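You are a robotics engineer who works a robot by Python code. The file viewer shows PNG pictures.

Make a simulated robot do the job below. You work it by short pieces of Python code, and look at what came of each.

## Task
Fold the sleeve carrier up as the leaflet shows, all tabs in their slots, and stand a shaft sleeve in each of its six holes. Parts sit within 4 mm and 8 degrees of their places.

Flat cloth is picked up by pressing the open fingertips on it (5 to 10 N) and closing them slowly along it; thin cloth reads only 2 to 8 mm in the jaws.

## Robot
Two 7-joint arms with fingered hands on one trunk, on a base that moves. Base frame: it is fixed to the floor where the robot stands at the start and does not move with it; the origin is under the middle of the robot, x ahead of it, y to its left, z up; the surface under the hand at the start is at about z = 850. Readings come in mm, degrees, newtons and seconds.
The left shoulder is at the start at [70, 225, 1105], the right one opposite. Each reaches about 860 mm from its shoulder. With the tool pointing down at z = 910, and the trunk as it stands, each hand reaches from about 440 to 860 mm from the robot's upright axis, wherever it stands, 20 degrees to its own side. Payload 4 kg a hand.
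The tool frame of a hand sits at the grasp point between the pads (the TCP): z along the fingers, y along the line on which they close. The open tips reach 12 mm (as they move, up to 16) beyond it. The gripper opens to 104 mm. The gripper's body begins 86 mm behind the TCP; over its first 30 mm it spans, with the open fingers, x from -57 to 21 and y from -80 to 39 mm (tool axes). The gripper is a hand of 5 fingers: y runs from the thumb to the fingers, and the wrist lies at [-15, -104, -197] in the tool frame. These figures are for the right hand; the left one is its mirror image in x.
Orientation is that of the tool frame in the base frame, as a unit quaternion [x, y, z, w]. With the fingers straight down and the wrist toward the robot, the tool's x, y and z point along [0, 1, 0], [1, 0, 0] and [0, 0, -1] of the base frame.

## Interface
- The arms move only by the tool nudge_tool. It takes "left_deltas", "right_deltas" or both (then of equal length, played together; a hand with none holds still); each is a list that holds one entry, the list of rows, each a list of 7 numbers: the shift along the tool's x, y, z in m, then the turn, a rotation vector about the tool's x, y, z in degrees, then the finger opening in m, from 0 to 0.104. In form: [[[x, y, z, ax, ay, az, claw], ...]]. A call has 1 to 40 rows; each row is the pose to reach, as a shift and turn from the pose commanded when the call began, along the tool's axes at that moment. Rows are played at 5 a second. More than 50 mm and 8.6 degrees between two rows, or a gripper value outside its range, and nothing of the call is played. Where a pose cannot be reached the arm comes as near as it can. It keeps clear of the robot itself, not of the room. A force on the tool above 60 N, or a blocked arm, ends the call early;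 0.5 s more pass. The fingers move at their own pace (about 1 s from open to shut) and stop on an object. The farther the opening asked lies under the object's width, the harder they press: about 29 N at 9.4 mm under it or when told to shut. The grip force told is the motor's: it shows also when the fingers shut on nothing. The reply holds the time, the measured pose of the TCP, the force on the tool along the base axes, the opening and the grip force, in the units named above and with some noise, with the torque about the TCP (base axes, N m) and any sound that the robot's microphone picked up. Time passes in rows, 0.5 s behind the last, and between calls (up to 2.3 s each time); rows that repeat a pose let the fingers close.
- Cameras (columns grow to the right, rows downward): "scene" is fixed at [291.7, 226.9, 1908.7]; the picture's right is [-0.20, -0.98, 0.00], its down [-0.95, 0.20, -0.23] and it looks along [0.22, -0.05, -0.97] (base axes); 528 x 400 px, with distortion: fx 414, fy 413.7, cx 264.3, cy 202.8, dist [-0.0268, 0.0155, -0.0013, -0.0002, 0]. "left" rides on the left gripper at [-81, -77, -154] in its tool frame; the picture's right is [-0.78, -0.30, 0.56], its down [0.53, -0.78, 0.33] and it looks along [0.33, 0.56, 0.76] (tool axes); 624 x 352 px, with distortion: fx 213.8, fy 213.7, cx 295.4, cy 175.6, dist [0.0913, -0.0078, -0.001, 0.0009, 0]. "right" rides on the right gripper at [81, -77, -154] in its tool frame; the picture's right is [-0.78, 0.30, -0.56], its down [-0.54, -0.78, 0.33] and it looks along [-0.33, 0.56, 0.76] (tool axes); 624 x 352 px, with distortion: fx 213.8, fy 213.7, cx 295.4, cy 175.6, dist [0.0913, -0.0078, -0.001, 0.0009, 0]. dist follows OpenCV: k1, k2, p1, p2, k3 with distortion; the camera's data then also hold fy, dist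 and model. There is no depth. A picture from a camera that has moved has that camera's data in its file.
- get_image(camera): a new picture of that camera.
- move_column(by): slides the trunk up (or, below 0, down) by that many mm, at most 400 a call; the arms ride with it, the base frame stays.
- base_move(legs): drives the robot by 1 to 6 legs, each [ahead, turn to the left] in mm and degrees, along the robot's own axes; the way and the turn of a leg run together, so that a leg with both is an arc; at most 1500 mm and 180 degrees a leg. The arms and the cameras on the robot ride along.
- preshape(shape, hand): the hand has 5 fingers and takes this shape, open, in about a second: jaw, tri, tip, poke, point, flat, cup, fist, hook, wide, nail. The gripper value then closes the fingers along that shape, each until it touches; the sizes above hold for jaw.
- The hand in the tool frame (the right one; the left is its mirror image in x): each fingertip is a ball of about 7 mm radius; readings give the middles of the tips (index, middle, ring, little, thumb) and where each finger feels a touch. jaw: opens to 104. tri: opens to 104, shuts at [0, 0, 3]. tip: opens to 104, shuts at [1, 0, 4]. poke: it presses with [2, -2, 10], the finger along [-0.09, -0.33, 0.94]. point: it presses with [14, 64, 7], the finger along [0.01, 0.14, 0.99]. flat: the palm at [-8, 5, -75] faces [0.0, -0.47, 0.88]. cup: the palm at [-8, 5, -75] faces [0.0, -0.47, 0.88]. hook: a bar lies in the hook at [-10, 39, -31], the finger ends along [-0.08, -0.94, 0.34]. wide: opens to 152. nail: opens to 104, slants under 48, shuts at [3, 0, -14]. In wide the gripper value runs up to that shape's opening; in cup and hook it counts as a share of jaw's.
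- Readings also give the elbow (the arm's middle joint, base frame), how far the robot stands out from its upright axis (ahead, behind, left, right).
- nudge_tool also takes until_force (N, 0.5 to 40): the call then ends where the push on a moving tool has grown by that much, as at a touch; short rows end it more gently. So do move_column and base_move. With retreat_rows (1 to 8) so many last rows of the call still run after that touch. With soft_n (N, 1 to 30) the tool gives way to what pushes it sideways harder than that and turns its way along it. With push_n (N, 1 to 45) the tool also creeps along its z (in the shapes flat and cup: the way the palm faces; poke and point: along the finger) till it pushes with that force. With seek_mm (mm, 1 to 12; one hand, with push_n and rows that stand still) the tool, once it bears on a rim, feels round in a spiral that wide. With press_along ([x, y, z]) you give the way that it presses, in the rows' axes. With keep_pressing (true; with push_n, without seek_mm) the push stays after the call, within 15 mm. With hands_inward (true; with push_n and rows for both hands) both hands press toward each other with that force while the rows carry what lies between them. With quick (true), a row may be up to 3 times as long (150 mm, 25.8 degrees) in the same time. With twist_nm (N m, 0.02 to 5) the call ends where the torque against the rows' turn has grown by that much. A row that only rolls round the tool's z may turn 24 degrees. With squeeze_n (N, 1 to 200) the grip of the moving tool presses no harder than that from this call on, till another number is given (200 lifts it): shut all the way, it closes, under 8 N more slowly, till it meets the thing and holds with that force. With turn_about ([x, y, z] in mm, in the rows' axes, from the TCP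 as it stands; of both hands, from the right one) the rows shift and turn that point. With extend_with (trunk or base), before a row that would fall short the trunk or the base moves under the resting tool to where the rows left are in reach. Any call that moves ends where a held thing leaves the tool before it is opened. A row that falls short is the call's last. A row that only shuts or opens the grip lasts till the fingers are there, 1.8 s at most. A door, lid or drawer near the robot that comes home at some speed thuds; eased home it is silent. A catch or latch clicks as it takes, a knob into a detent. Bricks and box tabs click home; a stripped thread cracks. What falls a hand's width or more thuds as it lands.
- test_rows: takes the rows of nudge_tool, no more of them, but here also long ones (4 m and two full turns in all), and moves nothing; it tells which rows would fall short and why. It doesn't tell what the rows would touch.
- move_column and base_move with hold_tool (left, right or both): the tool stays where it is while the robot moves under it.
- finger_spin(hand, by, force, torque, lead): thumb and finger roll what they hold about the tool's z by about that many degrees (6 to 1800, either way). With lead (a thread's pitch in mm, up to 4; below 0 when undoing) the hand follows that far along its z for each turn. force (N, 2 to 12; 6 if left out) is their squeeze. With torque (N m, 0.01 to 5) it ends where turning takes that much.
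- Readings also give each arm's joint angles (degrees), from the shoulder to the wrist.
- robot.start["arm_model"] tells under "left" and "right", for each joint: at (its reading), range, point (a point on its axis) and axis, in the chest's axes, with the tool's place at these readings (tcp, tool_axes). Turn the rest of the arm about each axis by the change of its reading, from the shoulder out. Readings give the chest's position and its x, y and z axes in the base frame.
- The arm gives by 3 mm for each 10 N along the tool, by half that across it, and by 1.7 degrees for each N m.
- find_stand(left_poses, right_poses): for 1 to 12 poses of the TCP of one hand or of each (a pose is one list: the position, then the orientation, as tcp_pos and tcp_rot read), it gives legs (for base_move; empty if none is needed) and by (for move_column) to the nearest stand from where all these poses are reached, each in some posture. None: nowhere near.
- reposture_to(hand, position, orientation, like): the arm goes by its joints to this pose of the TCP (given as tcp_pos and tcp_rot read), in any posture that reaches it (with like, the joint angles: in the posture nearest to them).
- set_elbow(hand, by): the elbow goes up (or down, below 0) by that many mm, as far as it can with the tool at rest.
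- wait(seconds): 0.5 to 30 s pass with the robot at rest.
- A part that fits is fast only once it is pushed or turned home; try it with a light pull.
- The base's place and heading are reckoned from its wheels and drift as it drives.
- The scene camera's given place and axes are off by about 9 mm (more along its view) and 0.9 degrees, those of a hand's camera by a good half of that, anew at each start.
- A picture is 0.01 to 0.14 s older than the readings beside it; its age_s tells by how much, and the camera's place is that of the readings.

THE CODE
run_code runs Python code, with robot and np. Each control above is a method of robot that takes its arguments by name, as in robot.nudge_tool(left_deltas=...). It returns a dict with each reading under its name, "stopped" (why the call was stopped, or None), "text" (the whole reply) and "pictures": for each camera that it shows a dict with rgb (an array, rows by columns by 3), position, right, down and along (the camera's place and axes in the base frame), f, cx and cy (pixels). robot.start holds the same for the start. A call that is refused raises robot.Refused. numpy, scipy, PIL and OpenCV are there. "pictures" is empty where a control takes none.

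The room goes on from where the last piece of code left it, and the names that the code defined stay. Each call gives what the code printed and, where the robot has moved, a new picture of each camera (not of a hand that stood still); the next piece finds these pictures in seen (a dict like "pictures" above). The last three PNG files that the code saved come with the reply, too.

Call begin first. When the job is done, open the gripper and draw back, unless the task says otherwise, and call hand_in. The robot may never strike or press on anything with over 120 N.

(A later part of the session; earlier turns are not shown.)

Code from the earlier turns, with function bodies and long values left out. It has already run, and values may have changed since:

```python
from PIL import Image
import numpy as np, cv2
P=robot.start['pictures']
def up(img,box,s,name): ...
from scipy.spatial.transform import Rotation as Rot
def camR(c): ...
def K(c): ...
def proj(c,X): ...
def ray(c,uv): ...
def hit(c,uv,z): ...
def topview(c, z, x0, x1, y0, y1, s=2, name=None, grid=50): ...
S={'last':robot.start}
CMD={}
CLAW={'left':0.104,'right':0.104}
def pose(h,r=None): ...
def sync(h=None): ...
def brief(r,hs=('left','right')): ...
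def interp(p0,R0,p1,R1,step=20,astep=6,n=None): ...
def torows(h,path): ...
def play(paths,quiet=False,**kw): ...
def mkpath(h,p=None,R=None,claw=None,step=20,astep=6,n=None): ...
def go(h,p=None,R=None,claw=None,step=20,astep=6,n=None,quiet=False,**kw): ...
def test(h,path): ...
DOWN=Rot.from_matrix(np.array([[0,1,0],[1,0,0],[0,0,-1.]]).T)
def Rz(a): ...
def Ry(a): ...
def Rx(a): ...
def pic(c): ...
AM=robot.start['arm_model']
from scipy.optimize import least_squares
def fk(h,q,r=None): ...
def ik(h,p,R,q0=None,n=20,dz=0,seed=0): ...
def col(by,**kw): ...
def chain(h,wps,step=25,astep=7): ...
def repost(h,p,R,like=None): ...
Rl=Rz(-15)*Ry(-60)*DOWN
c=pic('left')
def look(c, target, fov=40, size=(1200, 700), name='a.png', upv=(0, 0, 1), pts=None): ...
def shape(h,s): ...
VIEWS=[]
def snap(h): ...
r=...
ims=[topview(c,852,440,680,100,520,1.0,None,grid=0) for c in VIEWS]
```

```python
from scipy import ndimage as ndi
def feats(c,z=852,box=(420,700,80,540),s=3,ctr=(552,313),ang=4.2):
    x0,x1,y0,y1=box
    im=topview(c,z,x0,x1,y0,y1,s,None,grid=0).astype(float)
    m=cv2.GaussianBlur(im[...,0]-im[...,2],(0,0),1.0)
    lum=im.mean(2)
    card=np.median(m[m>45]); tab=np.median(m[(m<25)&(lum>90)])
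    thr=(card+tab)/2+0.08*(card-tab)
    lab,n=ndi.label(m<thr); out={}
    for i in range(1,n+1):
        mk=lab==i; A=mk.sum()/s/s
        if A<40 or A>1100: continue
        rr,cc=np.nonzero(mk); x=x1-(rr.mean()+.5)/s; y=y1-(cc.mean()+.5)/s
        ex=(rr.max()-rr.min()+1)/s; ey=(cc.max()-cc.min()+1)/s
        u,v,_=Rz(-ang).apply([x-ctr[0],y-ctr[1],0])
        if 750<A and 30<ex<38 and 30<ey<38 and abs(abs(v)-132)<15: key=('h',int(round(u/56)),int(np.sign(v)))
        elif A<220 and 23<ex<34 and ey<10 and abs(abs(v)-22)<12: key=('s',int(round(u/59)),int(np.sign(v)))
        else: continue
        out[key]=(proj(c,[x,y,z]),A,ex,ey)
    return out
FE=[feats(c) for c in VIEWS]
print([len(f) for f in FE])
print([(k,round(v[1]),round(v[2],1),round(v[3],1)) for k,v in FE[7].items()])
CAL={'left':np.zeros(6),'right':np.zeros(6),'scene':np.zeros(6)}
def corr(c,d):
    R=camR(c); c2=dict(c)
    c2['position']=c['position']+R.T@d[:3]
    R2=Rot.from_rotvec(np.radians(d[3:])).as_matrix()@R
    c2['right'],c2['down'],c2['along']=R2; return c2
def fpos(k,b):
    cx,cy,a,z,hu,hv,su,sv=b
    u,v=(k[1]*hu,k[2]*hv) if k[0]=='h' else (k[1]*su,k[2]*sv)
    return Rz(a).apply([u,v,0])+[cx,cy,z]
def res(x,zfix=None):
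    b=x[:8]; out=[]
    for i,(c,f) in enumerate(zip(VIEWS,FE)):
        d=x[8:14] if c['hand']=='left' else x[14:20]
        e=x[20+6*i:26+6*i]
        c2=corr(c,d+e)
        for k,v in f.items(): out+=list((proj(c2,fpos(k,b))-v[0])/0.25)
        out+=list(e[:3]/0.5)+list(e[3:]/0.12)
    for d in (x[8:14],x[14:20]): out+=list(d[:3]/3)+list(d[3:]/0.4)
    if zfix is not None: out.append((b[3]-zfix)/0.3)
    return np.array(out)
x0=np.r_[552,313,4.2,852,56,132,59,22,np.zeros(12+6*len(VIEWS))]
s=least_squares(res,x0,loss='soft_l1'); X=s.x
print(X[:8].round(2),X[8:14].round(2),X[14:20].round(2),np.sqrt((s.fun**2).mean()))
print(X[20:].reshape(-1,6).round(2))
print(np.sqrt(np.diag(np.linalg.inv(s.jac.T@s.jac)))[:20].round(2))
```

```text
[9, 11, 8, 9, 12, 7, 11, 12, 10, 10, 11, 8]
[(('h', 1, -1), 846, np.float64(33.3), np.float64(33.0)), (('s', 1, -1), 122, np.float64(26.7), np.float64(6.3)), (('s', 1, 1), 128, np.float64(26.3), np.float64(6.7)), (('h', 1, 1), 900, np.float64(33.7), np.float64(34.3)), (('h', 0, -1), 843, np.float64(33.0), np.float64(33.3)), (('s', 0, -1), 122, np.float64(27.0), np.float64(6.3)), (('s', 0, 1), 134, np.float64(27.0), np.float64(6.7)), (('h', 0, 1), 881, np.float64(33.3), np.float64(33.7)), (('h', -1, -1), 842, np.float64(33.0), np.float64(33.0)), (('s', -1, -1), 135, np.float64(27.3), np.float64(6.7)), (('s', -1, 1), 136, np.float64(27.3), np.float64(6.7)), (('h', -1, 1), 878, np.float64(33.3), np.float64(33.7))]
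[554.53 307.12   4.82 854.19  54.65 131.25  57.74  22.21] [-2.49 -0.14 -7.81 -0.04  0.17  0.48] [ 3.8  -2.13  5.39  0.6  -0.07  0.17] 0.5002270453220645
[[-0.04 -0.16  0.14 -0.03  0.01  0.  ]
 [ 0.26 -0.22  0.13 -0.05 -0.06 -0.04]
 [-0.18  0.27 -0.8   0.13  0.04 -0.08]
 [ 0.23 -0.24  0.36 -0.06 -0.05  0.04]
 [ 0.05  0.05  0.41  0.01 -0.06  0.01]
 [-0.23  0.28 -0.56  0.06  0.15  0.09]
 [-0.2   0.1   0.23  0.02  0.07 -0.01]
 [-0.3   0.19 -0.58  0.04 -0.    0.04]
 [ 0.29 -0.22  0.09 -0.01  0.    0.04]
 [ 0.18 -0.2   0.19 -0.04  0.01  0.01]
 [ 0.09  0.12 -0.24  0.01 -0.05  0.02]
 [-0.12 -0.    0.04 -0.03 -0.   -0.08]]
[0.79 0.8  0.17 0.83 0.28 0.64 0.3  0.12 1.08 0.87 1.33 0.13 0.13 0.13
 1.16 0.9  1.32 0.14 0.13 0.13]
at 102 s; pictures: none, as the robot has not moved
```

```python
def tips(h,r=None):
    r=r or S['last']; p,R=pose(h,r); return p+R.apply(np.array(r[h+'_fingertips']))
def meanpose(h,n=4):
    ps=[];Rs=[];F=[];T=[]
    for i in range(n):
        r=robot.wait(seconds=0.5); S['last']=r; p,R=pose(h); ps.append(p);Rs.append(R);F.append(r[h+'_mean force']);T.append(tips(h))
    return np.mean(ps,0),Rot.concatenate(Rs).mean(),np.mean(F,0),np.mean(T,0),np.std(ps,0)
r=go('left',[480,400,960],Rz(-10)*DOWN,quiet=True)
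shape('left','poke')
r=go('left',[430,380,880],Rz(-10)*DOWN)
print(r['left_fingertips'])
r=go('left',[430,380,852],step=1.5,until_force=2.0)
print(r['text'])
m=meanpose('left'); print(m[0],m[2],m[3][0],m[4])
r=go('left',[430,380,880],quiet=True)
r=go('left',[520,355,880],quiet=True)
r=go('left',[520,355,852],step=1.5,until_force=2.0)
m=meanpose('left'); print(m[0],m[2],m[3][0],m[4])
r=go('left',[520,355,900],quiet=True)
```

```text
left poke 0.0 [[-1.7, 5.8, 4.7], [9.4, -2.9, -42.0], [25.2, -6.4, -49.4], [37.1, -8.0, -56.5], [-9.9, 1.8, -39.9]]
left p [429.3 377.5 879.4] F [-0.3, 0.0, 0.0] w 0.0 g 0.0 dp [-0.7 -2.5 -0.6] dR [-0.1 -0.1  0.2]
  >> None ["left joints allow a turn about the tool's z of: [240.0, -70.0]"]
[[-3.7, 1.1, 3.9], [8.9, -3.4, -46.9], [26.1, -6.7, -54.4], [37.1, -8.8, -63.1], [-6.4, -2.7, -40.9]]
left p [432.  378.6 861.5] F [-0.4, 0.2, 0.6] w 0.0 g 0.0 dp [0. 0. 0.] dR [0. 0. 0.]
  >> stopped in row 15 (left hand): the force on the tool changed by as much as was asked; the commanded pose now lies on the row's line, as far along as the tool got ['left_touch: [[-4.7, 4.2, 10.8], -, -, -, -]', "left joints allow a turn about the tool's z of: [240.0, -50.0]", "stopped in row 15 (left hand): the force on the tool changed by as much as was asked; the commanded pose now lies on the row's line, as far along as the tool got"]
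time: 113.5
left_tcp_pos: [432.0, 378.6, 861.5]
left_tcp_rot: [0.765, 0.644, 0.0, 0.001]
left_contact_force: [-0.4, 0.2, 0.6]
left_ft_torque: [0.03, -0.03, -0.03]
left_gripper_width: 0.0
left_grip_force: 0.0
left_shape: poke
left_fingertips: [[-2.1, 0.8, 2.6], [8.9, -3.4, -46.9], [26.1, -6.7, -54.4], [37.1, -8.8, -63.1], [-6.4, -2.7, -40.9]]
left_touch: [[-4.7, 4.2, 10.8], -, -, -, -]
left_joint angles: [30.6, 36.9, -68.8, 120.8, 8.8, -77.9, 63.5]
left_elbow: [218.9, 700.1, 1041.9]
right_tcp_pos: [521.8, 40.0, 1058.8]
right_tcp_rot: [0.569, 0.818, 0.072, 0.049]
right_contact_force: [0.3, 0.4, 0.9]
right_ft_torque: [-0.01, 0.01, -0.03]
right_gripper_width: 97.8
right_grip_force: 0.1
right_shape: jaw
right_fingertips: [[6.5, 56.5, 3.2], [-11.2, 58.9, 4.3], [-27.4, 59.9, -0.4], [-43.1, 57.1, -18.4], [0.9, -60.1, 2.1]]
right_joint angles: [59.4, 74.7, -64.0, 125.3, 54.7, -51.6, 38.3]
right_elbow: [181.2, -245.2, 1230.3]
left joints allow a turn about the tool's z of: [240.0, -50.0]
trunk travel left (down, up): [-771.0, 169.0]
robot x, y, heading: [6.4, 290.9, 0.8]
stands out: [583.0, 270.0, 481.0, 611.0]
chest position: [8.3, 289.8, 1277.1]
chest axes: [[0.9999, 0.014, 0.0], [-0.014, 0.9999, 0.0001], [0.0, -0.0001, 1.0]]
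stopped in row 15 (left hand): the force on the tool changed by as much as was asked; the commanded pose now lies on the row's line, as far along as the tool got
[432.125 378.6   861.6  ] [-0.1525  0.02    0.3025] [432.55859228 376.39037563 859.00393415] [0.04330127 0.         0.        ]
left p [517.  354.3 863.2] F [0.7, 1.2, 0.7] w 0.0 g 0.1 dp [0. 0. 0.] dR [0. 0. 0.]
  >> stopped in row 13 (left hand): the force on the tool changed by as much as was asked; the commanded pose now lies on the row's line, as far along as the tool got ['left_touch: [[-5.7, 4.6, 11.0], -, -, -, -]', "left joints allow a turn about the tool's z of: [210.0, -70.0]", "stopped in row 13 (left hand): the force on the tool changed by as much as was asked; the commanded pose now lies on the row's line, as far along as the tool got"]
[517.1 354.3 863.2] [-0.1825  0.075   0.56  ] [517.53359228 352.09037563 860.60393415] [0. 0. 0.]
at 128 s; pictures: scene, left
```

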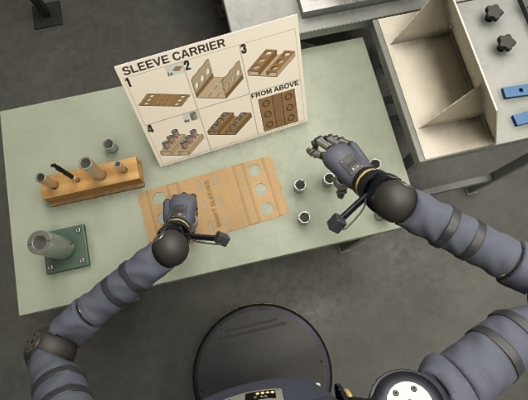

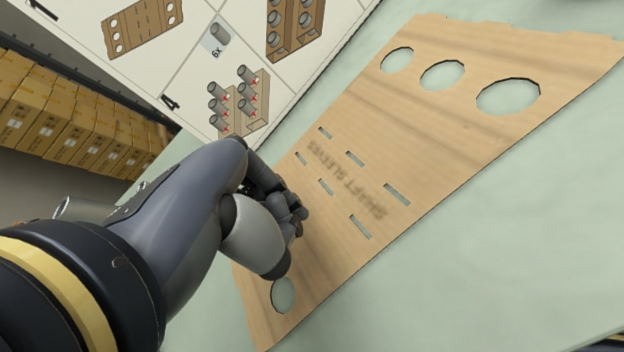

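```python
s=least_squares(res,X,loss='soft_l1',kwargs=dict(zfix=852.4)); X=s.x
print(X[:8].round(2),X[8:14].round(2),X[14:20].round(2),np.sqrt((s.fun**2).mean()))
CAL['left']=X[8:14].copy(); CAL['right']=X[14:20].copy()
B0=X[:8].copy()
# scene camera: fit to same features
cs=P['scene']
fs=feats(cs,ctr=(560,310)); print(len(fs))
def rs(d): 
    c2=corr(cs,d); return np.r_[np.concatenate([(proj(c2,fpos(k,B0))-v[0])/0.2 for k,v in fs.items()]),d[:2]/6,d[2]/12,d[3:]/0.6]
s2=least_squares(rs,np.zeros(6)); CAL['scene']=s2.x; print(s2.x.round(2),s2.fun.round(1))
def cam(n):
    c=corr(pic(n),CAL[n]); c['name']=n; return c
def blankview(c,b,z,u0,u1,v0,v1,s=4):
    us=u1-(np.arange(int((u1-u0)*s))+.5)/s; vs=v1-(np.arange(int((v1-v0)*s))+.5)/s
    U,V=np.meshgrid(us,vs,indexing='ij')
    Xw=np.stack([U,V,0*U],-1)@Rz(b[2]).as_matrix().T+[b[0],b[1],z]
    uv=np.nan_to_num(proj(c,Xw),nan=-100).astype(np.float32)
    return cv2.remap(c['rgb'],uv[...,0],uv[...,1],cv2.INTER_CUBIC)
import matplotlib; matplotlib.use('Agg'); import matplotlib.pyplot as plt
fig,ax=plt.subplots(3,1,figsize=(15,15))
for j,i in enumerate([7,4]):
    c=VIEWS[i]; c2=corr(c,CAL[c['hand']]+X[20+6*i:26+6*i])
    im=blankview(c2,B0,852.4,-95,95,-200,200)
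    ax[j].imshow(im,extent=(200,-200,-95,95)); ax[j].set_xticks(range(-200,201,20))
    prof=im[(95-35)*4:(95-22)*4].mean((0,2)); vs=200-(np.arange(1600)+.5)/4
    ax[2].plot(vs,prof)
ax[2].set_xlim(200,-200); ax[2].set_xticks(range(-200,201,10)); ax[2].grid(); ax[2].set_ylim(120,210)
plt.tight_layout(); plt.savefig('a.png',dpi=95); plt.close()
```

```text
[554.86 307.1    4.83 852.65  54.76 131.52  57.86  22.26] [-1.97  0.48 -7.26 -0.05  0.18  0.49] [ 3.36 -1.54  6.02  0.59 -0.08  0.17] 0.51745851908146
11
[-0.36 -0.9  -4.34  0.33 -0.23 -0.24] [ 0.8  0.2 -0.2  1.2  0.2  0.2  0.3 -0.1  0.1 -0.4 -0.3 -0.  -0.3  0.3
  0.3  0.  -0.3 -0.4 -0.6 -0.9  0.1 -0.1 -0.1 -0.1 -0.4  0.5 -0.4 -0.4]
Traceback (most recent call last):
  File "code19", line 20, in <module>
    import matplotlib; matplotlib.use('Agg'); import matplotlib.pyplot as plt
    ^^^^^^^^^^^^^^^^^
ModuleNotFoundError: No module named 'matplotlib'
at 128 s; pictures: none, as the robot has not moved
```

```python
out=[]
for j,i in enumerate([7,4]):
    c=VIEWS[i]; c2=corr(c,CAL[c['hand']]+X[20+6*i:26+6*i])
    im=blankview(c2,B0,852.6,-95,95,-200,200); out.append(im)
    vs=200-(np.arange(1600)+.5)/4; us=95-(np.arange(760)+.5)/4
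    lum=im.astype(float).mean(2); m=im[...,0].astype(float)-im[...,2]
    prof=ndi.gaussian_filter1d(lum[np.abs(np.abs(us)-28)<6].mean(0),3)
    for v0 in (-159,-104,-77,77,104,159):
        w=np.abs(vs-v0)<7; print(round(vs[w][prof[w].argmin()],1),end=' ')
    print()
    def edge(p,xs):
        t=(np.median(p[:12])+np.median(p[-12:]))/2; k=np.nonzero(np.diff(np.sign(p-t)))[0]; return xs[k].mean().round(1)
    for sg in (1,-1):
        w=np.abs(vs-sg*185)<14
        print('tab',[edge(m[np.abs(us-u0)<8].mean(0)[w],vs[w]) for u0 in (-58,0,58)],'shoulder',[edge(m[np.abs(us-u0)<8].mean(0)[w],vs[w]) for u0 in (-29,29)])
    for sg in (1,-1):
        w=np.abs(us-sg*82)<12
        print('uedge',[edge(m[:,np.abs(vs-v0)<3].mean(1)[w],us[w]) for v0 in (-178,-165,-130,-50,0,50,130,165,178)])
Image.fromarray(np.vstack(out)).save('a.png')
```

```text
-160.4 -103.6 -78.1 77.4 102.9 159.1 
tab [np.float64(186.4), np.float64(186.4), np.float64(186.1)] shoulder [np.float64(183.6), np.float64(183.4)]
tab [np.float64(-180.4), np.float64(-186.4), np.float64(-186.4)] shoulder [np.float64(-183.4), np.float64(-183.6)]
uedge [np.float64(82.6), np.float64(84.1), np.float64(78.4), np.float64(84.6), np.float64(85.1), np.float64(84.9), np.float64(86.4), np.float64(84.1), np.float64(82.9)]
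code20:13: RuntimeWarning: Mean of empty slice.
  t=(np.median(p[:12])+np.median(p[-12:]))/2; k=np.nonzero(np.diff(np.sign(p-t)))[0]; return xs[k].mean().round(1)
numpy/_core/_methods.py:144: RuntimeWarning: invalid value encountered in scalar divide
  ret = ret.dtype.type(ret / rcount)
uedge [np.float64(nan), np.float64(nan), np.float64(-77.8), np.float64(-84.6), np.float64(-84.6), np.float64(-84.4), np.float64(-77.6), np.float64(-83.6), np.float64(-82.1)]
-164.4 -103.6 -77.9 77.9 103.1 159.4 
tab [np.float64(187.1), np.float64(186.6), np.float64(186.9)] shoulder [np.float64(183.9), np.float64(183.9)]
tab [np.float64(-184.9), np.float64(-186.6), np.float64(-186.9)] shoulder [np.float64(-183.6), np.float64(-185.8)]
uedge [np.float64(84.1), np.float64(78.6), np.float64(78.4), np.float64(84.9), np.float64(84.9), np.float64(85.1), np.float64(78.4), np.float64(83.9), np.float64(82.9)]
uedge [np.float64(nan), np.float64(-79.6), np.float64(-78.0), np.float64(-84.6), np.float64(-84.6), np.float64(-84.6), np.float64(-77.8), np.float64(-84.1), np.float64(-81.9)]
at 128 s; pictures: a.png
```

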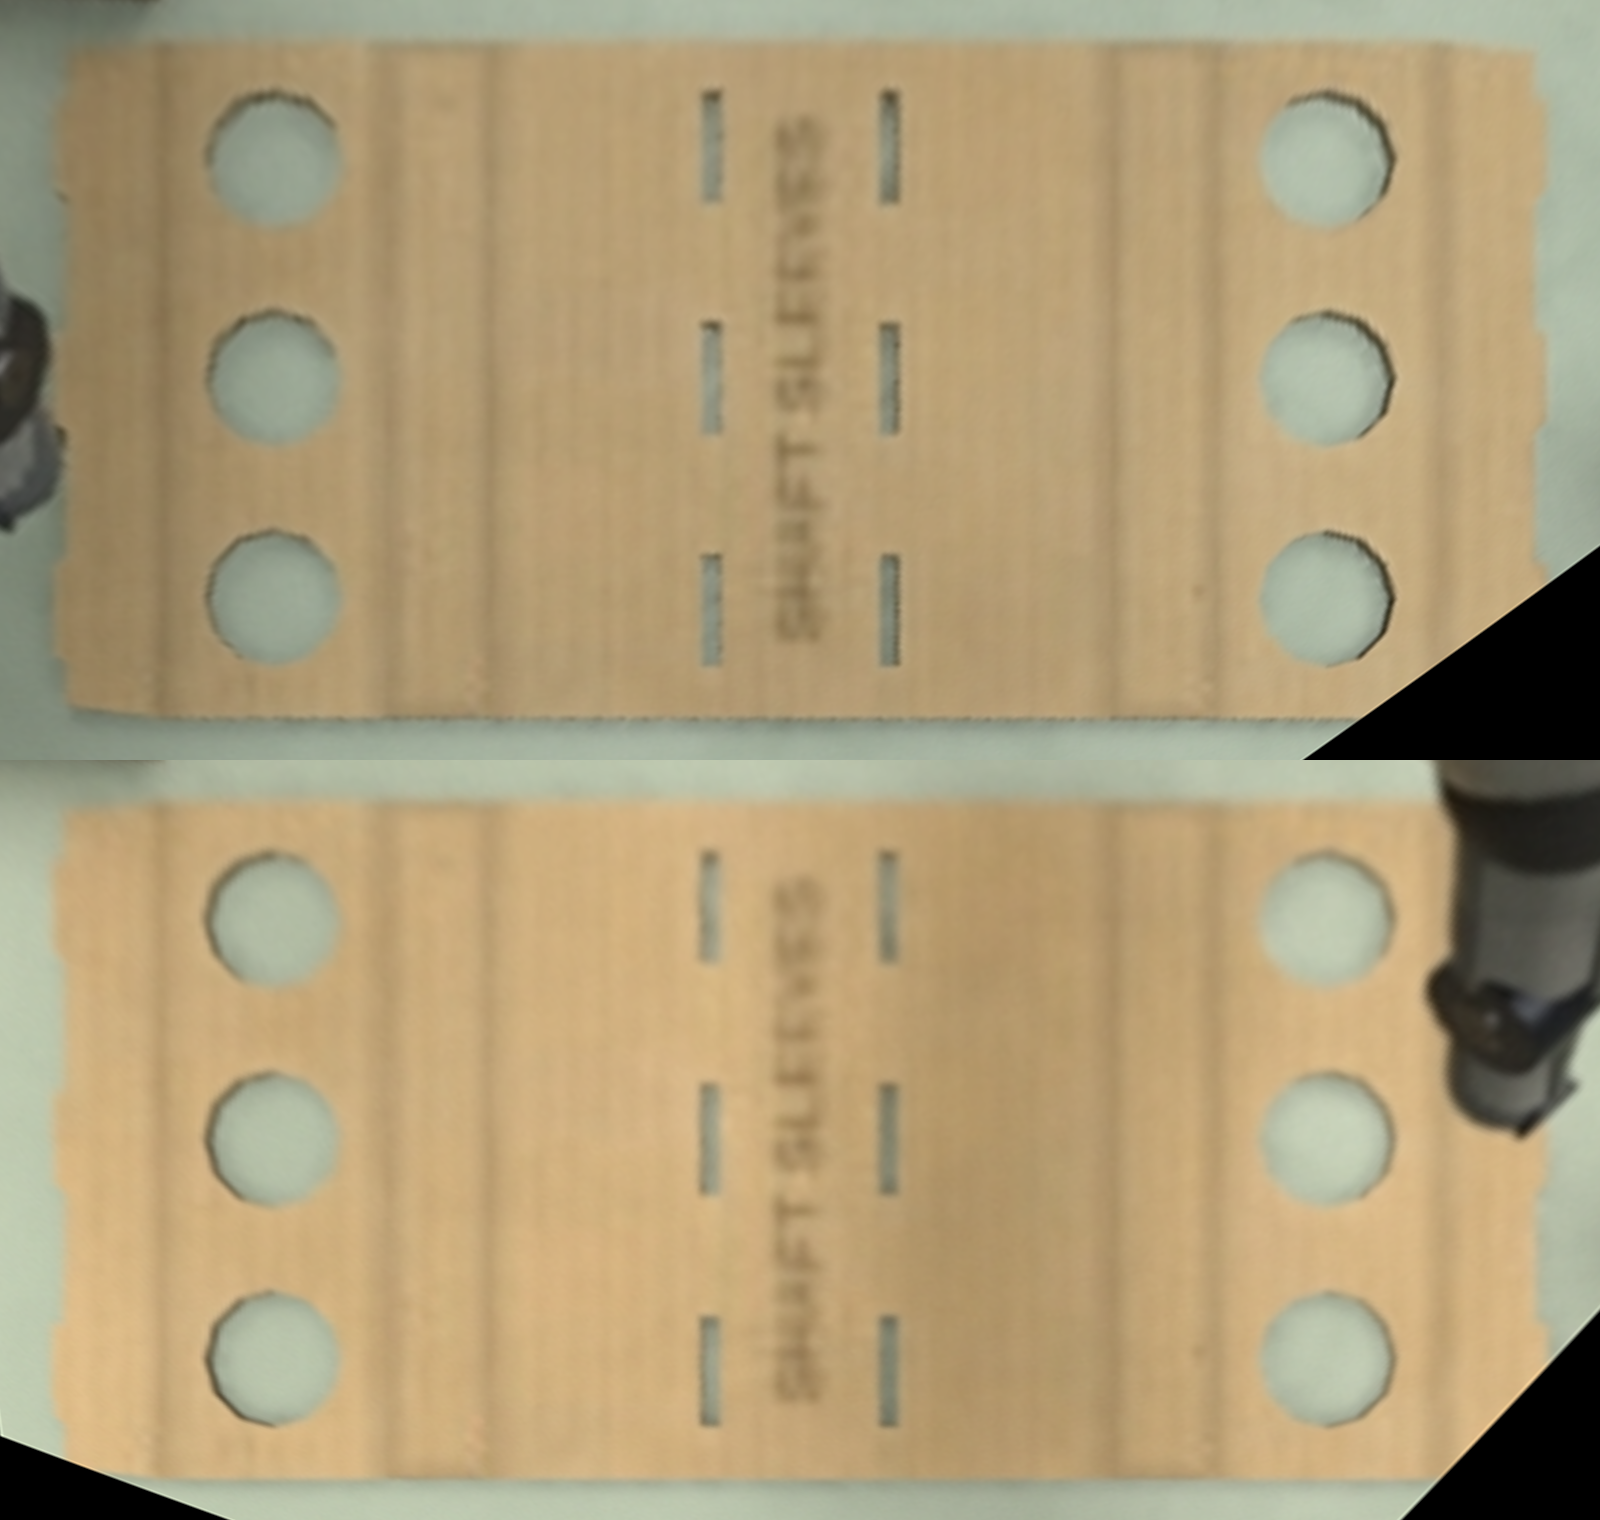

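```python
r=go('left',[500,380,1000],Rz(-10)*DOWN,quiet=True)
shape('left','tri')
for n in ('left','right','scene'):
    c=cam(n); im=topview(c,850.3,340,440,-100,600,2,None,grid=0).astype(float).mean(2)
    xs=440-(np.arange(200)+.5)/2; o=[]
    for y in range(-50,600,50):
        p=ndi.gaussian_filter1d(im[:,int((600-y)*2)-10:int((600-y)*2)+10].mean(1),1.5,order=1)
        o.append((y,float(xs[p.argmin()])) if im[:,int((600-y)*2)].min()>0 else None)
    print(n,[a for a in o if a])
L1,L2,L3,LT=25.7,55.8,24.2,27.1; V1=77.8; ZC=851.5
def wing(sg,th):
    a=np.radians(np.cumsum(th)); d=[np.array([0,sg*np.cos(t),np.sin(t)]) for t in a]
    P1=np.array([0,sg*V1,0.]);P2=P1+L1*d[0];P3=P2+L2*d[1]
    n=np.array([0,-sg*np.sin(a[2]),np.cos(a[2])])
    return P1,P2,P3,d[2],n
def W(B,p): return Rz(B[2]).apply(p)+[B[0],B[1],ZC]
def gpose(B,sg,th,g=12.5,u=-75,tilt=0):
    P1,P2,P3,d,n=wing(sg,th)
    p=P3+g*d+[u,0,0]; y=-n; z=np.array([1.,0,0])*np.cos(np.radians(tilt))-d*np.sin(np.radians(tilt)); x=np.cross(y,z)
    return W(B,p),Rz(B[2])*Rot.from_matrix(np.array([x,y,z]).T)
def track(h,poses,q0,r):
    rg=np.array(AM[h]['range']); mid=rg.mean(1);half=(rg[:,1]-rg[:,0])/2; q=np.array(q0,float); out=[]
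    for p,R in poses:
        qp=q.copy()
        def f(q):
            a,b,_=fk(h,q,r); return np.r_[(a-p),np.degrees((b*R.inv()).as_rotvec())*3,((q-mid)/half)**3*0.5,(q-qp)*0.02]
        s=least_squares(f,np.clip(q,rg[:,0]+.1,rg[:,1]-.1),bounds=(rg[:,0],rg[:,1]),max_nfev=60); q=s.x
        out.append((q.copy(),np.linalg.norm(s.fun[:6]),fk(h,q,r)[2][3]))
    return out
Bt=[437,330,0.5]
ths=[(t,0,0) for t in range(0,91,15)]+[(90,t/2,t/2) for t in range(20,181,20)]
poses=[gpose(Bt,-1,t) for t in ths]
for xr,zr in [(-200,1105),(-200,1220),(-120,1220)]:
    rr={'chest axes':np.eye(3),'chest position':[xr,291,zr]}
    for q0 in ([0,30,-20,100,-140,-30,-30],[0,30,-20,100,100,30,100],[0,30,-20,100,0,-30,150],[0,30,-20,100,140,30,-100]):
        o=track('right',poses,q0,rr); print(xr,zr,'maxerr',round(max(a[1] for a in o),1),[o[i][0].round().astype(int).tolist() for i in (0,6,10,15)])
```

```text
left tri 93.9 [[-7.5, 58.4, 2.9], [8.2, 52.4, 4.5], [26.1, -6.7, -54.4], [36.2, -7.9, -61.9], [0.3, -56.5, 1.8]]
left []
right []
scene [(-50, 387.25), (0, 386.25), (50, 385.75), (100, 385.25), (150, 384.25), (200, 383.25), (250, 382.75), (300, 381.75), (350, 380.75), (400, 380.25), (450, 379.25), (500, 378.25), (550, 376.75)]
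-200 1105 maxerr 293.9 [[26, 28, -47, 122, -3, -83, -127], [57, 13, -90, 101, -35, -115, -172], [112, -23, -147, 106, 40, -115, -172], [115, -17, -147, 112, -164, 81, -115]]
-200 1105 maxerr 0.1 [[6, -4, -18, 122, 164, 77, 14], [24, -5, -53, 99, 106, 96, -26], [29, 11, -69, 92, 84, 76, -70], [56, 33, -93, 111, 135, 45, -167]]
-200 1105 maxerr 1.6 [[1, -23, -7, 122, -20, -70, 172], [18, -10, -47, 99, -81, -88, 152], [25, 10, -64, 92, -101, -71, 111], [50, 33, -86, 111, -44, -41, 8]]
-200 1105 maxerr 0.0 [[1, -23, -7, 122, 160, 70, -7], [20, -8, -49, 99, 101, 90, -27], [25, 10, -64, 92, 80, 72, -69], [52, 33, -89, 111, 136, 43, -170]]
-200 1220 maxerr 202.2 [[20, 29, -54, 108, -13, -66, -117], [43, 5, -87, 83, -44, -115, -172], [37, -20, -147, 2, -31, -107, -172], [60, -3, -111, 2, -164, -74, -172]]
-200 1220 maxerr 0.1 [[9, 19, -38, 108, 164, 63, 47], [23, 0, -62, 84, 110, 98, -5], [28, 7, -76, 68, 80, 86, -51], [38, 28, -86, 93, 108, 37, -151]]
-200 1220 maxerr 6.3 [[-6, -23, -1, 108, -17, -48, 172], [6, -16, -36, 84, -97, -73, 172], [17, 2, -56, 68, -120, -74, 133], [21, 23, -62, 93, -80, -20, 20]]
-200 1220 maxerr 0.0 [[-6, -23, -1, 108, 164, 48, -9], [10, -10, -43, 84, 91, 81, -8], [18, 2, -58, 68, 63, 75, -48], [5, 11, -37, 93, 41, -1, -119]]
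-120 1220 maxerr 163.4 [[9, 32, -54, 120, -22, -71, -115], [29, 8, -83, 92, -62, -115, -172], [-5, -5, -26, 75, -164, -63, -172], [95, -20, -147, 109, -164, 93, -120]]
-120 1220 maxerr 0.0 [[1, 26, -45, 120, 157, 67, 55], [13, 1, -64, 95, 100, 102, -9], [16, 10, -73, 81, 70, 86, -58], [20, 30, -75, 104, 104, 34, -164]]
-120 1220 maxerr 8.8 [[-21, -22, -7, 120, -17, -46, 172], [-4, -11, -45, 95, -99, -80, 170], [6, 5, -58, 81, -124, -76, 127], [-9, 11, -35, 104, -134, 1, 48]]
-120 1220 maxerr 0.0 [[-21, -23, -6, 120, 164, 45, -9], [-4, -11, -45, 95, 81, 80, -10], [4, 4, -54, 81, 52, 73, -51], [-8, 11, -36, 104, 27, -1, -113]]
at 135 s; pictures: scene, left
```

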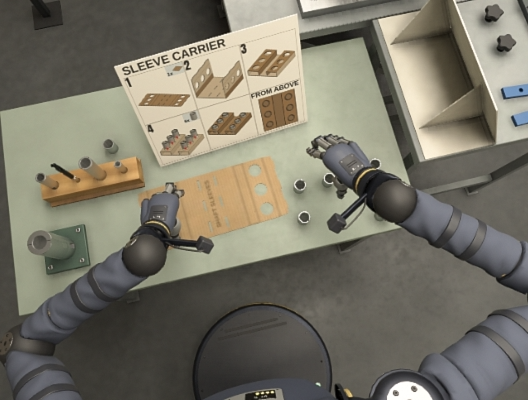

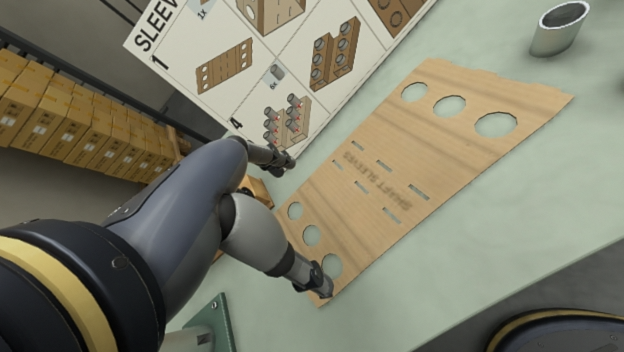

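```python
def gpose(B,sg,th,g=12.5,u=-75,tilt=0,inside='index'):
    P1,P2,P3,d,n=wing(sg,th)
    p=P3+g*d+[u,0,0]; y=n if inside=='index' else -n; z=np.array([1.,0,0])*np.cos(np.radians(tilt))-d*np.sin(np.radians(tilt)); x=np.cross(y,z)
    return W(B,p),Rz(B[2])*Rot.from_matrix(np.array([x,y,z]).T)
Bt=[434,320,1.0]
poses=[gpose(Bt,-1,t) for t in ths]
for xr,zr in [(-200,1105),(-200,1220),(-140,1160)]:
    rr={'chest axes':np.eye(3),'chest position':[xr,291,zr]}
    for q0 in ([0,30,-20,100,0,10,0],[0,30,-20,100,160,-10,160],[0,30,-20,100,-160,-10,160],[0,30,-20,100,160,10,160],[0,30,-20,100,90,20,-90],[0,30,-20,100,-90,-20,90]):
        o=track('right',poses,q0,rr); print(xr,zr,'maxerr',round(max(a[1] for a in o),1),[o[i][0].round().astype(int).tolist() for i in (0,3,6,10,15)])
```

```text
-200 1105 maxerr 0.2 [[-5, -1, -10, 93, 9, 39, -14], [0, 18, -18, 113, -6, 11, -25], [27, 36, -47, 124, -3, -30, -43], [65, 19, -80, 116, 16, -92, -90], [91, -23, -143, 82, 50, -115, -118]]
-200 1105 maxerr 87.6 [[-6, -18, 2, 93, 164, -41, 172], [-1, 16, -16, 113, 157, -11, 170], [38, 42, -60, 124, 164, 32, 157], [113, 16, -147, 121, 164, 56, 165], [39, -2, -79, 82, 127, 113, -3]]
-200 1105 maxerr 7.2 [[-3, 8, -20, 93, -151, -43, 151], [2, 24, -24, 113, -149, -12, 121], [14, 21, -28, 124, -159, 33, 97], [72, 20, -87, 116, -160, 90, 97], [91, -23, -143, 82, -130, 115, 62]]
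-200 1105 maxerr 87.6 [[-6, -18, 2, 93, 164, -41, 172], [-1, 16, -16, 113, 157, -11, 170], [38, 42, -60, 124, 164, 32, 157], [113, 16, -147, 121, 164, 56, 165], [39, -2, -79, 82, 127, 113, -3]]
-200 1105 maxerr 17.2 [[8, 25, -42, 93, 60, 57, -48], [7, 32, -32, 113, 60, 19, -83], [11, 16, -24, 124, 26, -36, -92], [43, 11, -58, 116, 0, -96, -114], [45, 0, -87, 81, -44, -115, -172]]
-200 1105 maxerr 0.2 [[8, 25, -43, 93, -119, -58, 132], [9, 35, -36, 113, -113, -22, 92], [54, 47, -79, 124, -28, -37, -1], [92, 18, -106, 116, 30, -82, -65], [91, -23, -143, 82, 50, -115, -118]]
-200 1220 maxerr 0.0 [[1, 0, -12, 65, 10, 62, -12], [-3, 13, -18, 93, -7, 31, -30], [12, 30, -42, 110, -18, -12, -42], [46, 19, -78, 107, -2, -81, -94], [48, -8, -107, 59, -20, -115, -150]]
-200 1220 maxerr 28.2 [[2, -15, 9, 63, 164, -65, 172], [-5, 4, -8, 93, 149, -35, 167], [15, 32, -47, 110, 147, 13, 156], [2, -18, -27, 107, 152, 63, 25], [19, -12, -57, 59, 100, 91, 10]]
-200 1220 maxerr 110.0 [[3, 7, -25, 65, -154, -64, 160], [3, 26, -34, 93, -152, -34, 124], [6, 23, -33, 110, -158, 12, 90], [-7, -23, -6, 109, -164, 46, -22], [14, -17, -45, 59, -93, -84, -171]]
-200 1220 maxerr 28.2 [[2, -15, 9, 63, 164, -65, 172], [-5, 4, -8, 93, 149, -35, 167], [15, 32, -47, 110, 147, 13, 156], [2, -18, -27, 107, 152, 63, 25], [19, -12, -57, 59, 100, 91, 10]]
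-200 1220 maxerr 0.0 [[12, 18, -50, 65, 53, 74, -32], [10, 33, -46, 93, 47, 40, -69], [5, 21, -32, 110, 27, -13, -95], [25, 10, -55, 107, -14, -78, -118], [38, -7, -90, 59, -42, -110, -160]]
-200 1220 maxerr 110.0 [[13, 19, -51, 65, -126, -74, 147], [13, 35, -52, 93, -127, -43, 107], [3, 18, -28, 110, -142, 15, 71], [-7, -23, -6, 109, -164, 46, -22], [14, -17, -45, 59, -93, -84, -171]]
-140 1160 maxerr 13.9 [[-13, 1, -12, 90, 10, 51, -14], [-13, 16, -16, 113, -8, 21, -30], [8, 34, -42, 128, -13, -24, -47], [44, 17, -75, 122, -3, -97, -98], [31, -1, -84, 80, -59, -115, -172]]
-140 1160 maxerr 31.9 [[-15, -17, 2, 90, 164, -52, 172], [-15, 10, -11, 113, 151, -24, 168], [13, 38, -48, 128, 156, 26, 147], [-1, -16, -36, 122, 148, 77, 26], [12, -8, -61, 82, 96, 97, -5]]
-140 1160 maxerr 118.7 [[-10, 10, -23, 90, -153, -54, 153], [-9, 27, -26, 113, -152, -24, 119], [-3, 20, -28, 128, -161, 25, 89], [-16, -23, -11, 126, -164, 55, -21], [31, -1, -84, 80, -59, -115, -172]]
-140 1160 maxerr 31.9 [[-15, -17, 2, 90, 164, -52, 172], [-15, 10, -11, 113, 151, -24, 168], [13, 38, -48, 128, 156, 26, 147], [-1, -16, -36, 122, 148, 77, 26], [12, -8, -61, 82, 96, 97, -5]]
-140 1160 maxerr 13.9 [[1, 26, -46, 90, 54, 67, -44], [-2, 36, -38, 113, 53, 31, -81], [-4, 17, -25, 128, 25, -27, -99], [22, 7, -55, 122, -18, -92, -123], [31, -1, -84, 80, -59, -115, -172]]
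-140 1160 maxerr 118.7 [[1, 26, -47, 90, -125, -68, 136], [1, 39, -43, 113, -121, -35, 95], [-7, 12, -21, 128, -148, 29, 70], [-16, -23, -11, 126, -164, 55, -21], [31, -1, -84, 80, -59, -115, -172]]
at 135 s; pictures: none, as the robot has not moved
```

```python
B=[554.86,307.1,4.83]
p=W(B,[15,0,0]); Rh=Rz(4.83-15)*DOWN
r=go('left',[p[0],p[1],885],Rh,claw=0.07)
r=go('left',[p[0],p[1],855],step=1.5,until_force=2.0)
print(r['left_fingertips'])
r=play({'left':[CMD['left']]*6},push_n=7); print(r['left_fingertips'])
p0=CMD['left'][0]
r=go('left',p0+[-40,3,0],step=4,push_n=7)
topview(cam('left'),852.6,340,680,80,560,2.5,'a.png')
```

```text
left p [572.  309.3 884.9] F [0.7, -0.6, 0.7] w 69.1 g 0.2 dp [ 2.2  0.9 -0.1] dR [ 0.   0.2 -0.2]
  >> None ["left joints allow a turn about the tool's z of: [130.0, -80.0]"]
left p [571.  308.2 865.5] F [-0.1, 0.0, 1.6] w 69.0 g 0.2 dp [0. 0. 0.] dR [0. 0. 0.]
  >> stopped in row 16 (left hand): the force on the tool changed by as much as was asked; the commanded pose now lies on the row's line, as far along as the tool got ['left_touch: [-, [11.9, 41.9, 11.9], -, -, -]', "left joints allow a turn about the tool's z of: [130.0, -90.0]", "stopped in row 16 (left hand): the force on the tool changed by as much as was asked; the commanded pose now lies on the row's line, as far along as the tool got"]
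[[-8.9, 42.1, 3.8], [9.1, 42.1, 3.6], [26.1, -6.7, -54.4], [36.3, -8.3, -62.0], [0.0, -43.0, 3.3]]
left p [571.3 308.1 865. ] F [-0.4, -0.1, 6.5] w 69.2 g 0.2 dp [0. 0. 0.] dR [0. 0. 0.]
  >> None ['left_mean force: [-0.6, -0.37, 5.36]', 'left_touch: [-, [11.0, 42.0, 12.2], -, -, [-5.0, -47.3, 10.9]]', 'right_mean force: [0.06, -0.2, 0.0]', "left joints allow a turn about the tool's z of: [120.0, -90.0]"]
[[-8.9, 42.1, 3.8], [9.1, 42.1, 3.6], [26.1, -6.7, -54.4], [36.3, -8.3, -62.0], [0.0, -43.0, 3.3]]
left p [532.5 312.7 864.9] F [2.4, 0.6, 6.4] w 68.9 g 0.1 dp [0. 0. 0.] dR [0. 0. 0.]
  >> None ['left_touch: [-, [11.6, 41.6, 12.5], -, -, [-3.5, -48.7, 11.4]]', "left joints allow a turn about the tool's z of: [170.0, -80.0]"]
at 148 s; pictures: scene, left, a.png
```

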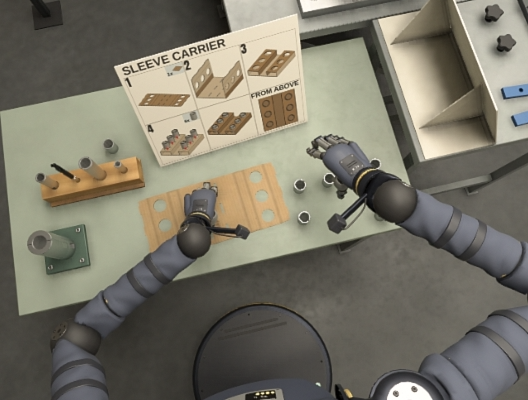

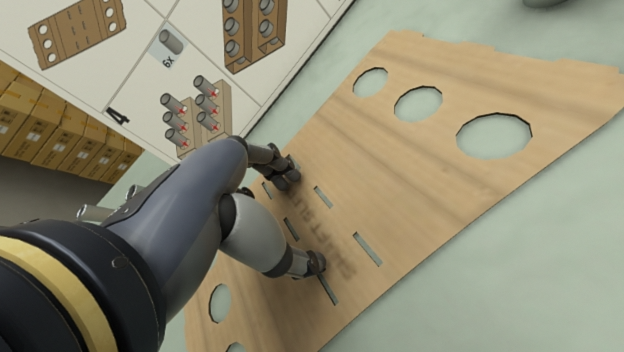

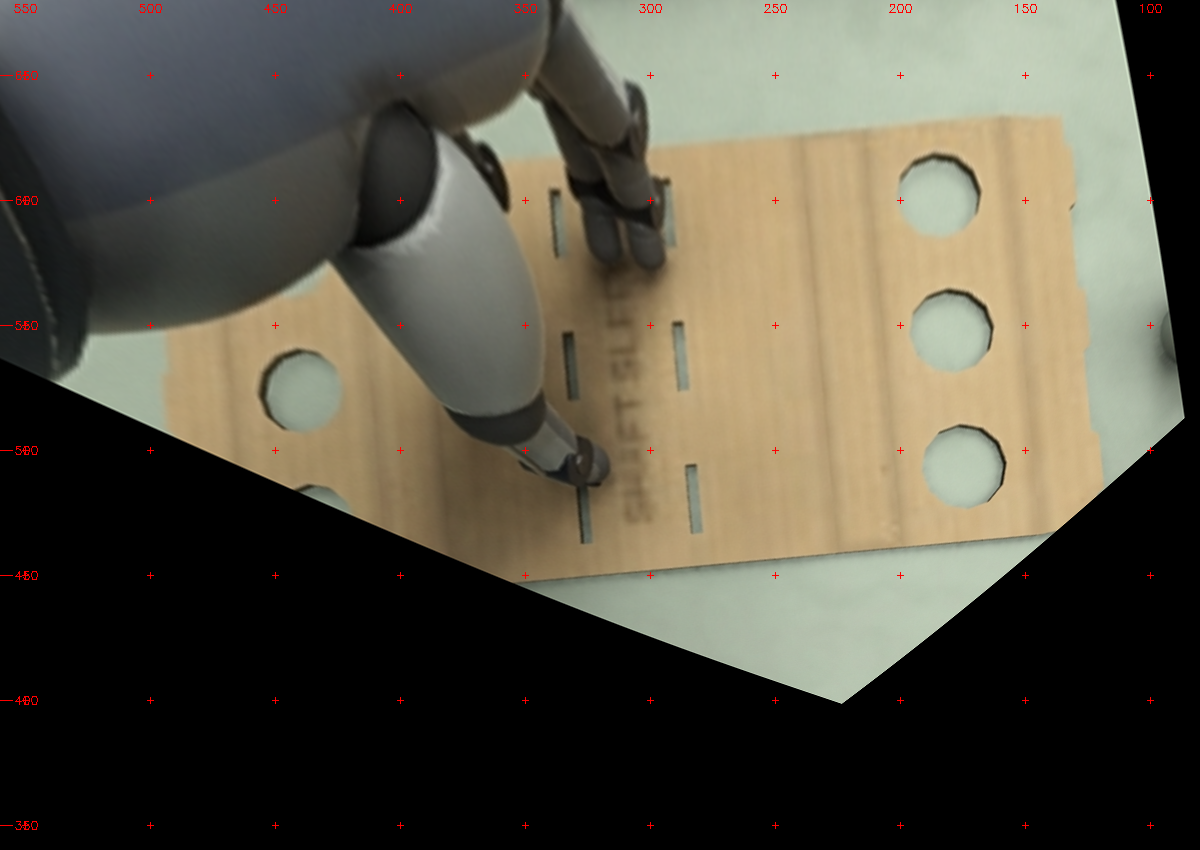

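```python
def fitB(B,cams,keys=None,verbose=True):
    obs=[]
    for c in cams:
        f=feats(c,z=852.6,box=(B[0]-130,B[0]+130,B[1]-220,B[1]+220),ctr=B[:2],ang=B[2])
        for k,v in f.items():
            if keys and not keys(k): continue
            w=1/max(0.4,np.linalg.norm(c['position']-fpos(k,np.r_[B,B0[3:]]))/c['f']*0.4)
            obs.append((k,hit(c,v[0],852.6),w))
    f=lambda b: np.concatenate([(fpos(k,np.r_[b,B0[3:]])-p)[:2]*w for k,p,w in obs])
    s=least_squares(f,B,loss='soft_l1')
    if verbose: print('B',s.x.round(2),'n',len(obs),'rms',np.sqrt((s.fun**2).mean()).round(2))
    return s.x
r=go('left',CMD['left'][0]+[0,0,50],quiet=True)
r=go('left',[500,440,940],Rz(-20)*Ry(-28)*DOWN,quiet=True)
shape('left','poke'); shape('right','poke')
r=go('right',[520,170,960],Rz(25)*Ry(-28)*DOWN)
B=fitB([536,308,4.5],[cam('left')]); fitB(B,[cam('right')]); fitB(B,[cam('scene')])
```

```text
left poke 0.0 [[-2.0, 4.4, 4.5], [8.7, -3.0, -44.0], [25.2, -7.1, -48.2], [38.9, -9.1, -55.8], [-12.2, 1.0, -37.5]]
right poke 0.0 [[1.9, 3.6, 5.1], [-9.4, -3.0, -40.6], [-25.0, -7.1, -51.8], [-39.1, -8.5, -56.8], [10.8, 0.9, -39.1]]
right p [519.2 170.  959.1] F [0.3, 0.4, -0.2] w 0.0 g 0.0 dp [-0.8  0.  -0.9] dR [ 0.1 -0.1  0.6]
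  >> None ["right joints allow a turn about the tool's z of: [110.0, -310.0]"]
B [534.34 309.4    5.28] n 12 rms 1.0
B [537.78 309.17   5.27] n 11 rms 0.78
B [535.58 308.28   5.28] n 5 rms 0.29
at 160 s; pictures: scene, right, left
```

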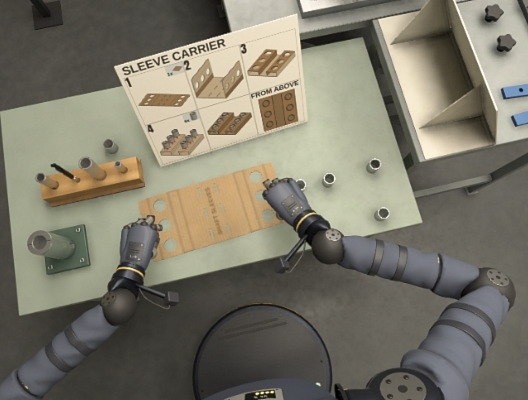

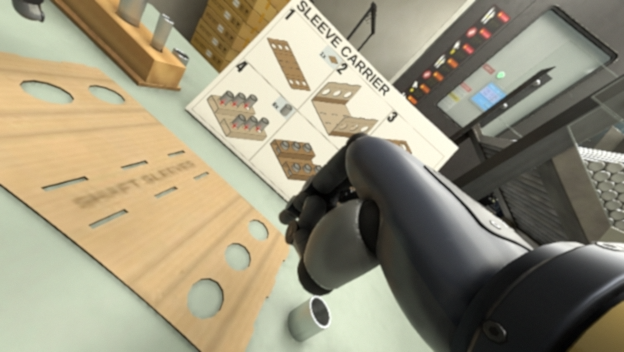

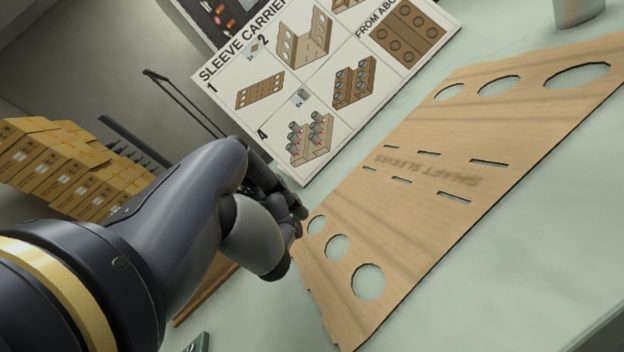

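```python
B=np.array([536,309,5.28])
RL=Rz(-15)*Ry(-28)*DOWN; RR=Rz(12)*Ry(-28)*DOWN
pl=W(B,[45,91,0]); pr=W(B,[45,-91,0])
r=play({'left':mkpath('left',[pl[0],pl[1],875],RL,n=8),'right':mkpath('right',[pr[0],pr[1],875],RR,n=8)})
for h in ('left','right'):
    p=CMD[h][0].copy(); p[2]=853
    r=go(h,p,step=1.5,until_force=3.0)
```

```text
left p [571.3 403.1 869.9] F [0.9, 0.2, -0.8] w 0.0 g 0.1 dp [-1.1 -0.7 -5.1] dR [-0.   0.9 -0.2]
right p [588.7 222.3 873.9] F [-0.4, 0.3, -0.8] w 0.0 g 0.1 dp [-0.5 -0.2 -1.1] dR [0.1 0.3 0.7]
  >> None ["left joints allow a turn about the tool's z of: [320.0, -100.0]", "right joints allow a turn about the tool's z of: [100.0, -330.0]"]
left p [571.4 402.4 860.8] F [1.0, 0.0, 1.9] w 0.0 g 0.0 dp [0. 0. 0.] dR [0. 0. 0.]
  >> stopped in row 9 (left hand): the force on the tool changed by as much as was asked; the commanded pose now lies on the row's line, as far along as the tool got ['left_touch: [[-4.2, 1.7, 10.3], -, -, -, -]', "left joints allow a turn about the tool's z of: [320.0, -100.0]", "stopped in row 9 (left hand): the force on the tool changed by as much as was asked; the commanded pose now lies on the row's line, as far along as the tool got"]
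right p [587.7 222.6 861.1] F [0.2, -0.4, 1.3] w 0.0 g 0.0 dp [0. 0. 0.] dR [0. 0. 0.]
  >> stopped in row 12 (right hand): the force on the tool changed by as much as was asked; the commanded pose now lies on the row's line, as far along as the tool got ['left_touch: [[-3.6, -3.3, 8.2], -, -, -, -]', 'right_touch: [[1.3, -2.6, 8.7], -, -, -, -]', "right joints allow a turn about the tool's z of: [90.0, -330.0]", "stopped in row 12 (right hand): the force on the tool changed by as much as was asked; the commanded pose now lies on the row's line, as far along as the tool got"]
at 167 s; pictures: scene, right, left
```

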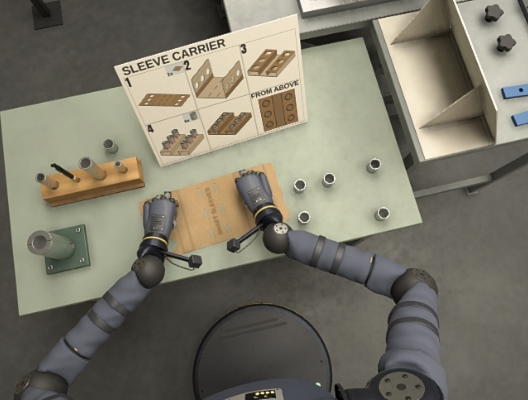

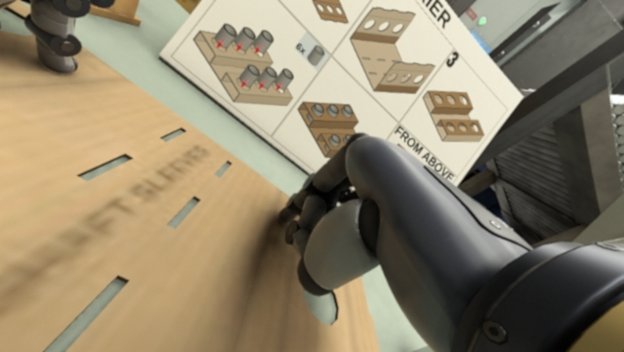

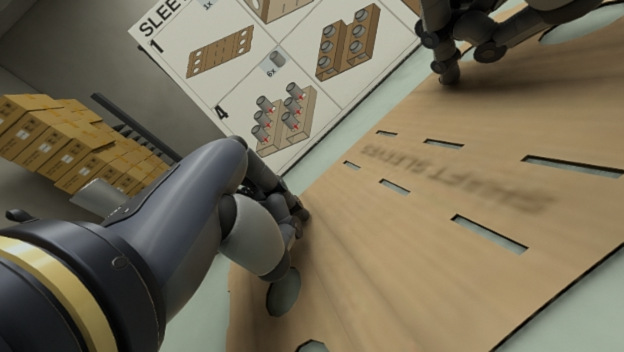

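```python
r=play({h:mkpath(h,CMD[h][0]+[0,0,-1.3],n=3) for h in ('left','right')})
r=play({h:mkpath(h,CMD[h][0]+[-50,6,0],n=12) for h in ('left','right')})
B=fitB(B+[-50,6,0],[cam('scene')])
```

```text
left p [568.9 402.4 860.5] F [-1.3, 0.3, 2.8] w 0.0 g 0.1 dp [-2.5  0.   1. ] dR [-0.2 -0.2 -0.1]
right p [587.8 222.7 860.6] F [0.5, -0.3, 2.2] w 0.0 g 0.0 dp [0.1 0.1 0.8] dR [0. 0. 0.]
  >> None ['left_touch: [[-3.5, 0.4, 8.5], -, -, -, -]', 'right_touch: [[2.6, -0.9, 7.3], -, -, -, -]', "left joints allow a turn about the tool's z of: [320.0, -100.0]", "right joints allow a turn about the tool's z of: [90.0, -330.0]"]
left p [521.3 409.4 861.5] F [1.4, -1.4, 3.4] w 0.0 g 0.0 dp [-0.1  1.   2. ] dR [-0.2 -0.2 -0.1]
right p [537.7 227.7 861.1] F [1.0, -1.0, 3.2] w 0.0 g 0.0 dp [ 0.  -0.9  1.3] dR [ 0.   0.  -0.2]
  >> None ['left_touch: [[-4.8, -0.1, 10.3], -, -, -, -]', 'right_touch: [[3.5, -1.9, 8.1], -, -, -, -]', "left joints allow a turn about the tool's z of: [310.0, -100.0]", "right joints allow a turn about the tool's z of: [90.0, -330.0]"]
B [500.81 311.71   5.62] n 3 rms 0.11
at 171 s; pictures: scene, right, left
```

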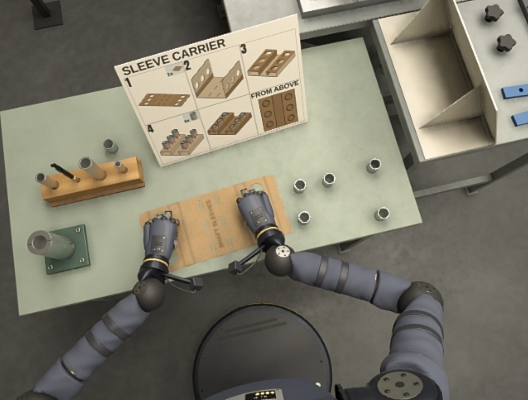

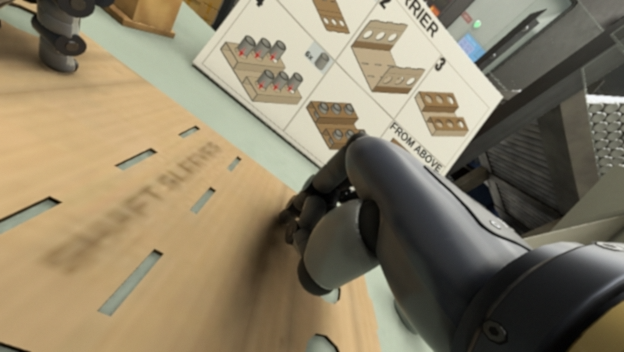

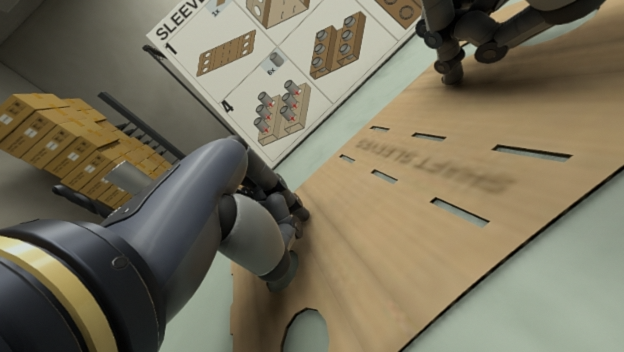

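```python
Bt=np.array([434,321,1.0])
def drag(B,Bt,gain,dz=0):
    paths={}
    for h,sg in (('left',1),('right',-1)):
        d=(W(Bt,[20,sg*91,0])-W(B,[20,sg*91,0]))*gain; d[2]=dz
        paths[h]=mkpath(h,CMD[h][0]+d,n=14)
    return play(paths)
r=play({h:mkpath(h,CMD[h][0]+[0,0,-1.0],n=2) for h in ('left','right')},quiet=True)
r=drag(B,Bt,0.6)
B=fitB(B+0.5*(Bt-B),[cam('scene')])
topview(cam('scene'),852.6,320,640,60,560,2.5,'a.png')
```

```text
left p [486.  414.6 860.2] F [2.3, 0.0, 4.6] w 0.0 g 0.1 dp [0.2 1.3 1.7] dR [-0.2 -0.3 -0.1]
right p [493.5 232.7 860.5] F [0.8, -0.2, 4.5] w 0.0 g 0.0 dp [ 0.2 -0.3  1.7] dR [ 0.1 -0.1 -0.1]
  >> None ['left_touch: [[-3.9, 0.5, 10.1], -, -, -, -]', 'right_touch: [[2.9, -0.8, 8.9], -, -, -, -]', "left joints allow a turn about the tool's z of: [100.0, -110.0]", "right joints allow a turn about the tool's z of: [90.0, -100.0]"]
B [470.03 316.68   4.19] n 4 rms 0.29
at 175 s; pictures: scene, right, left, a.png
```

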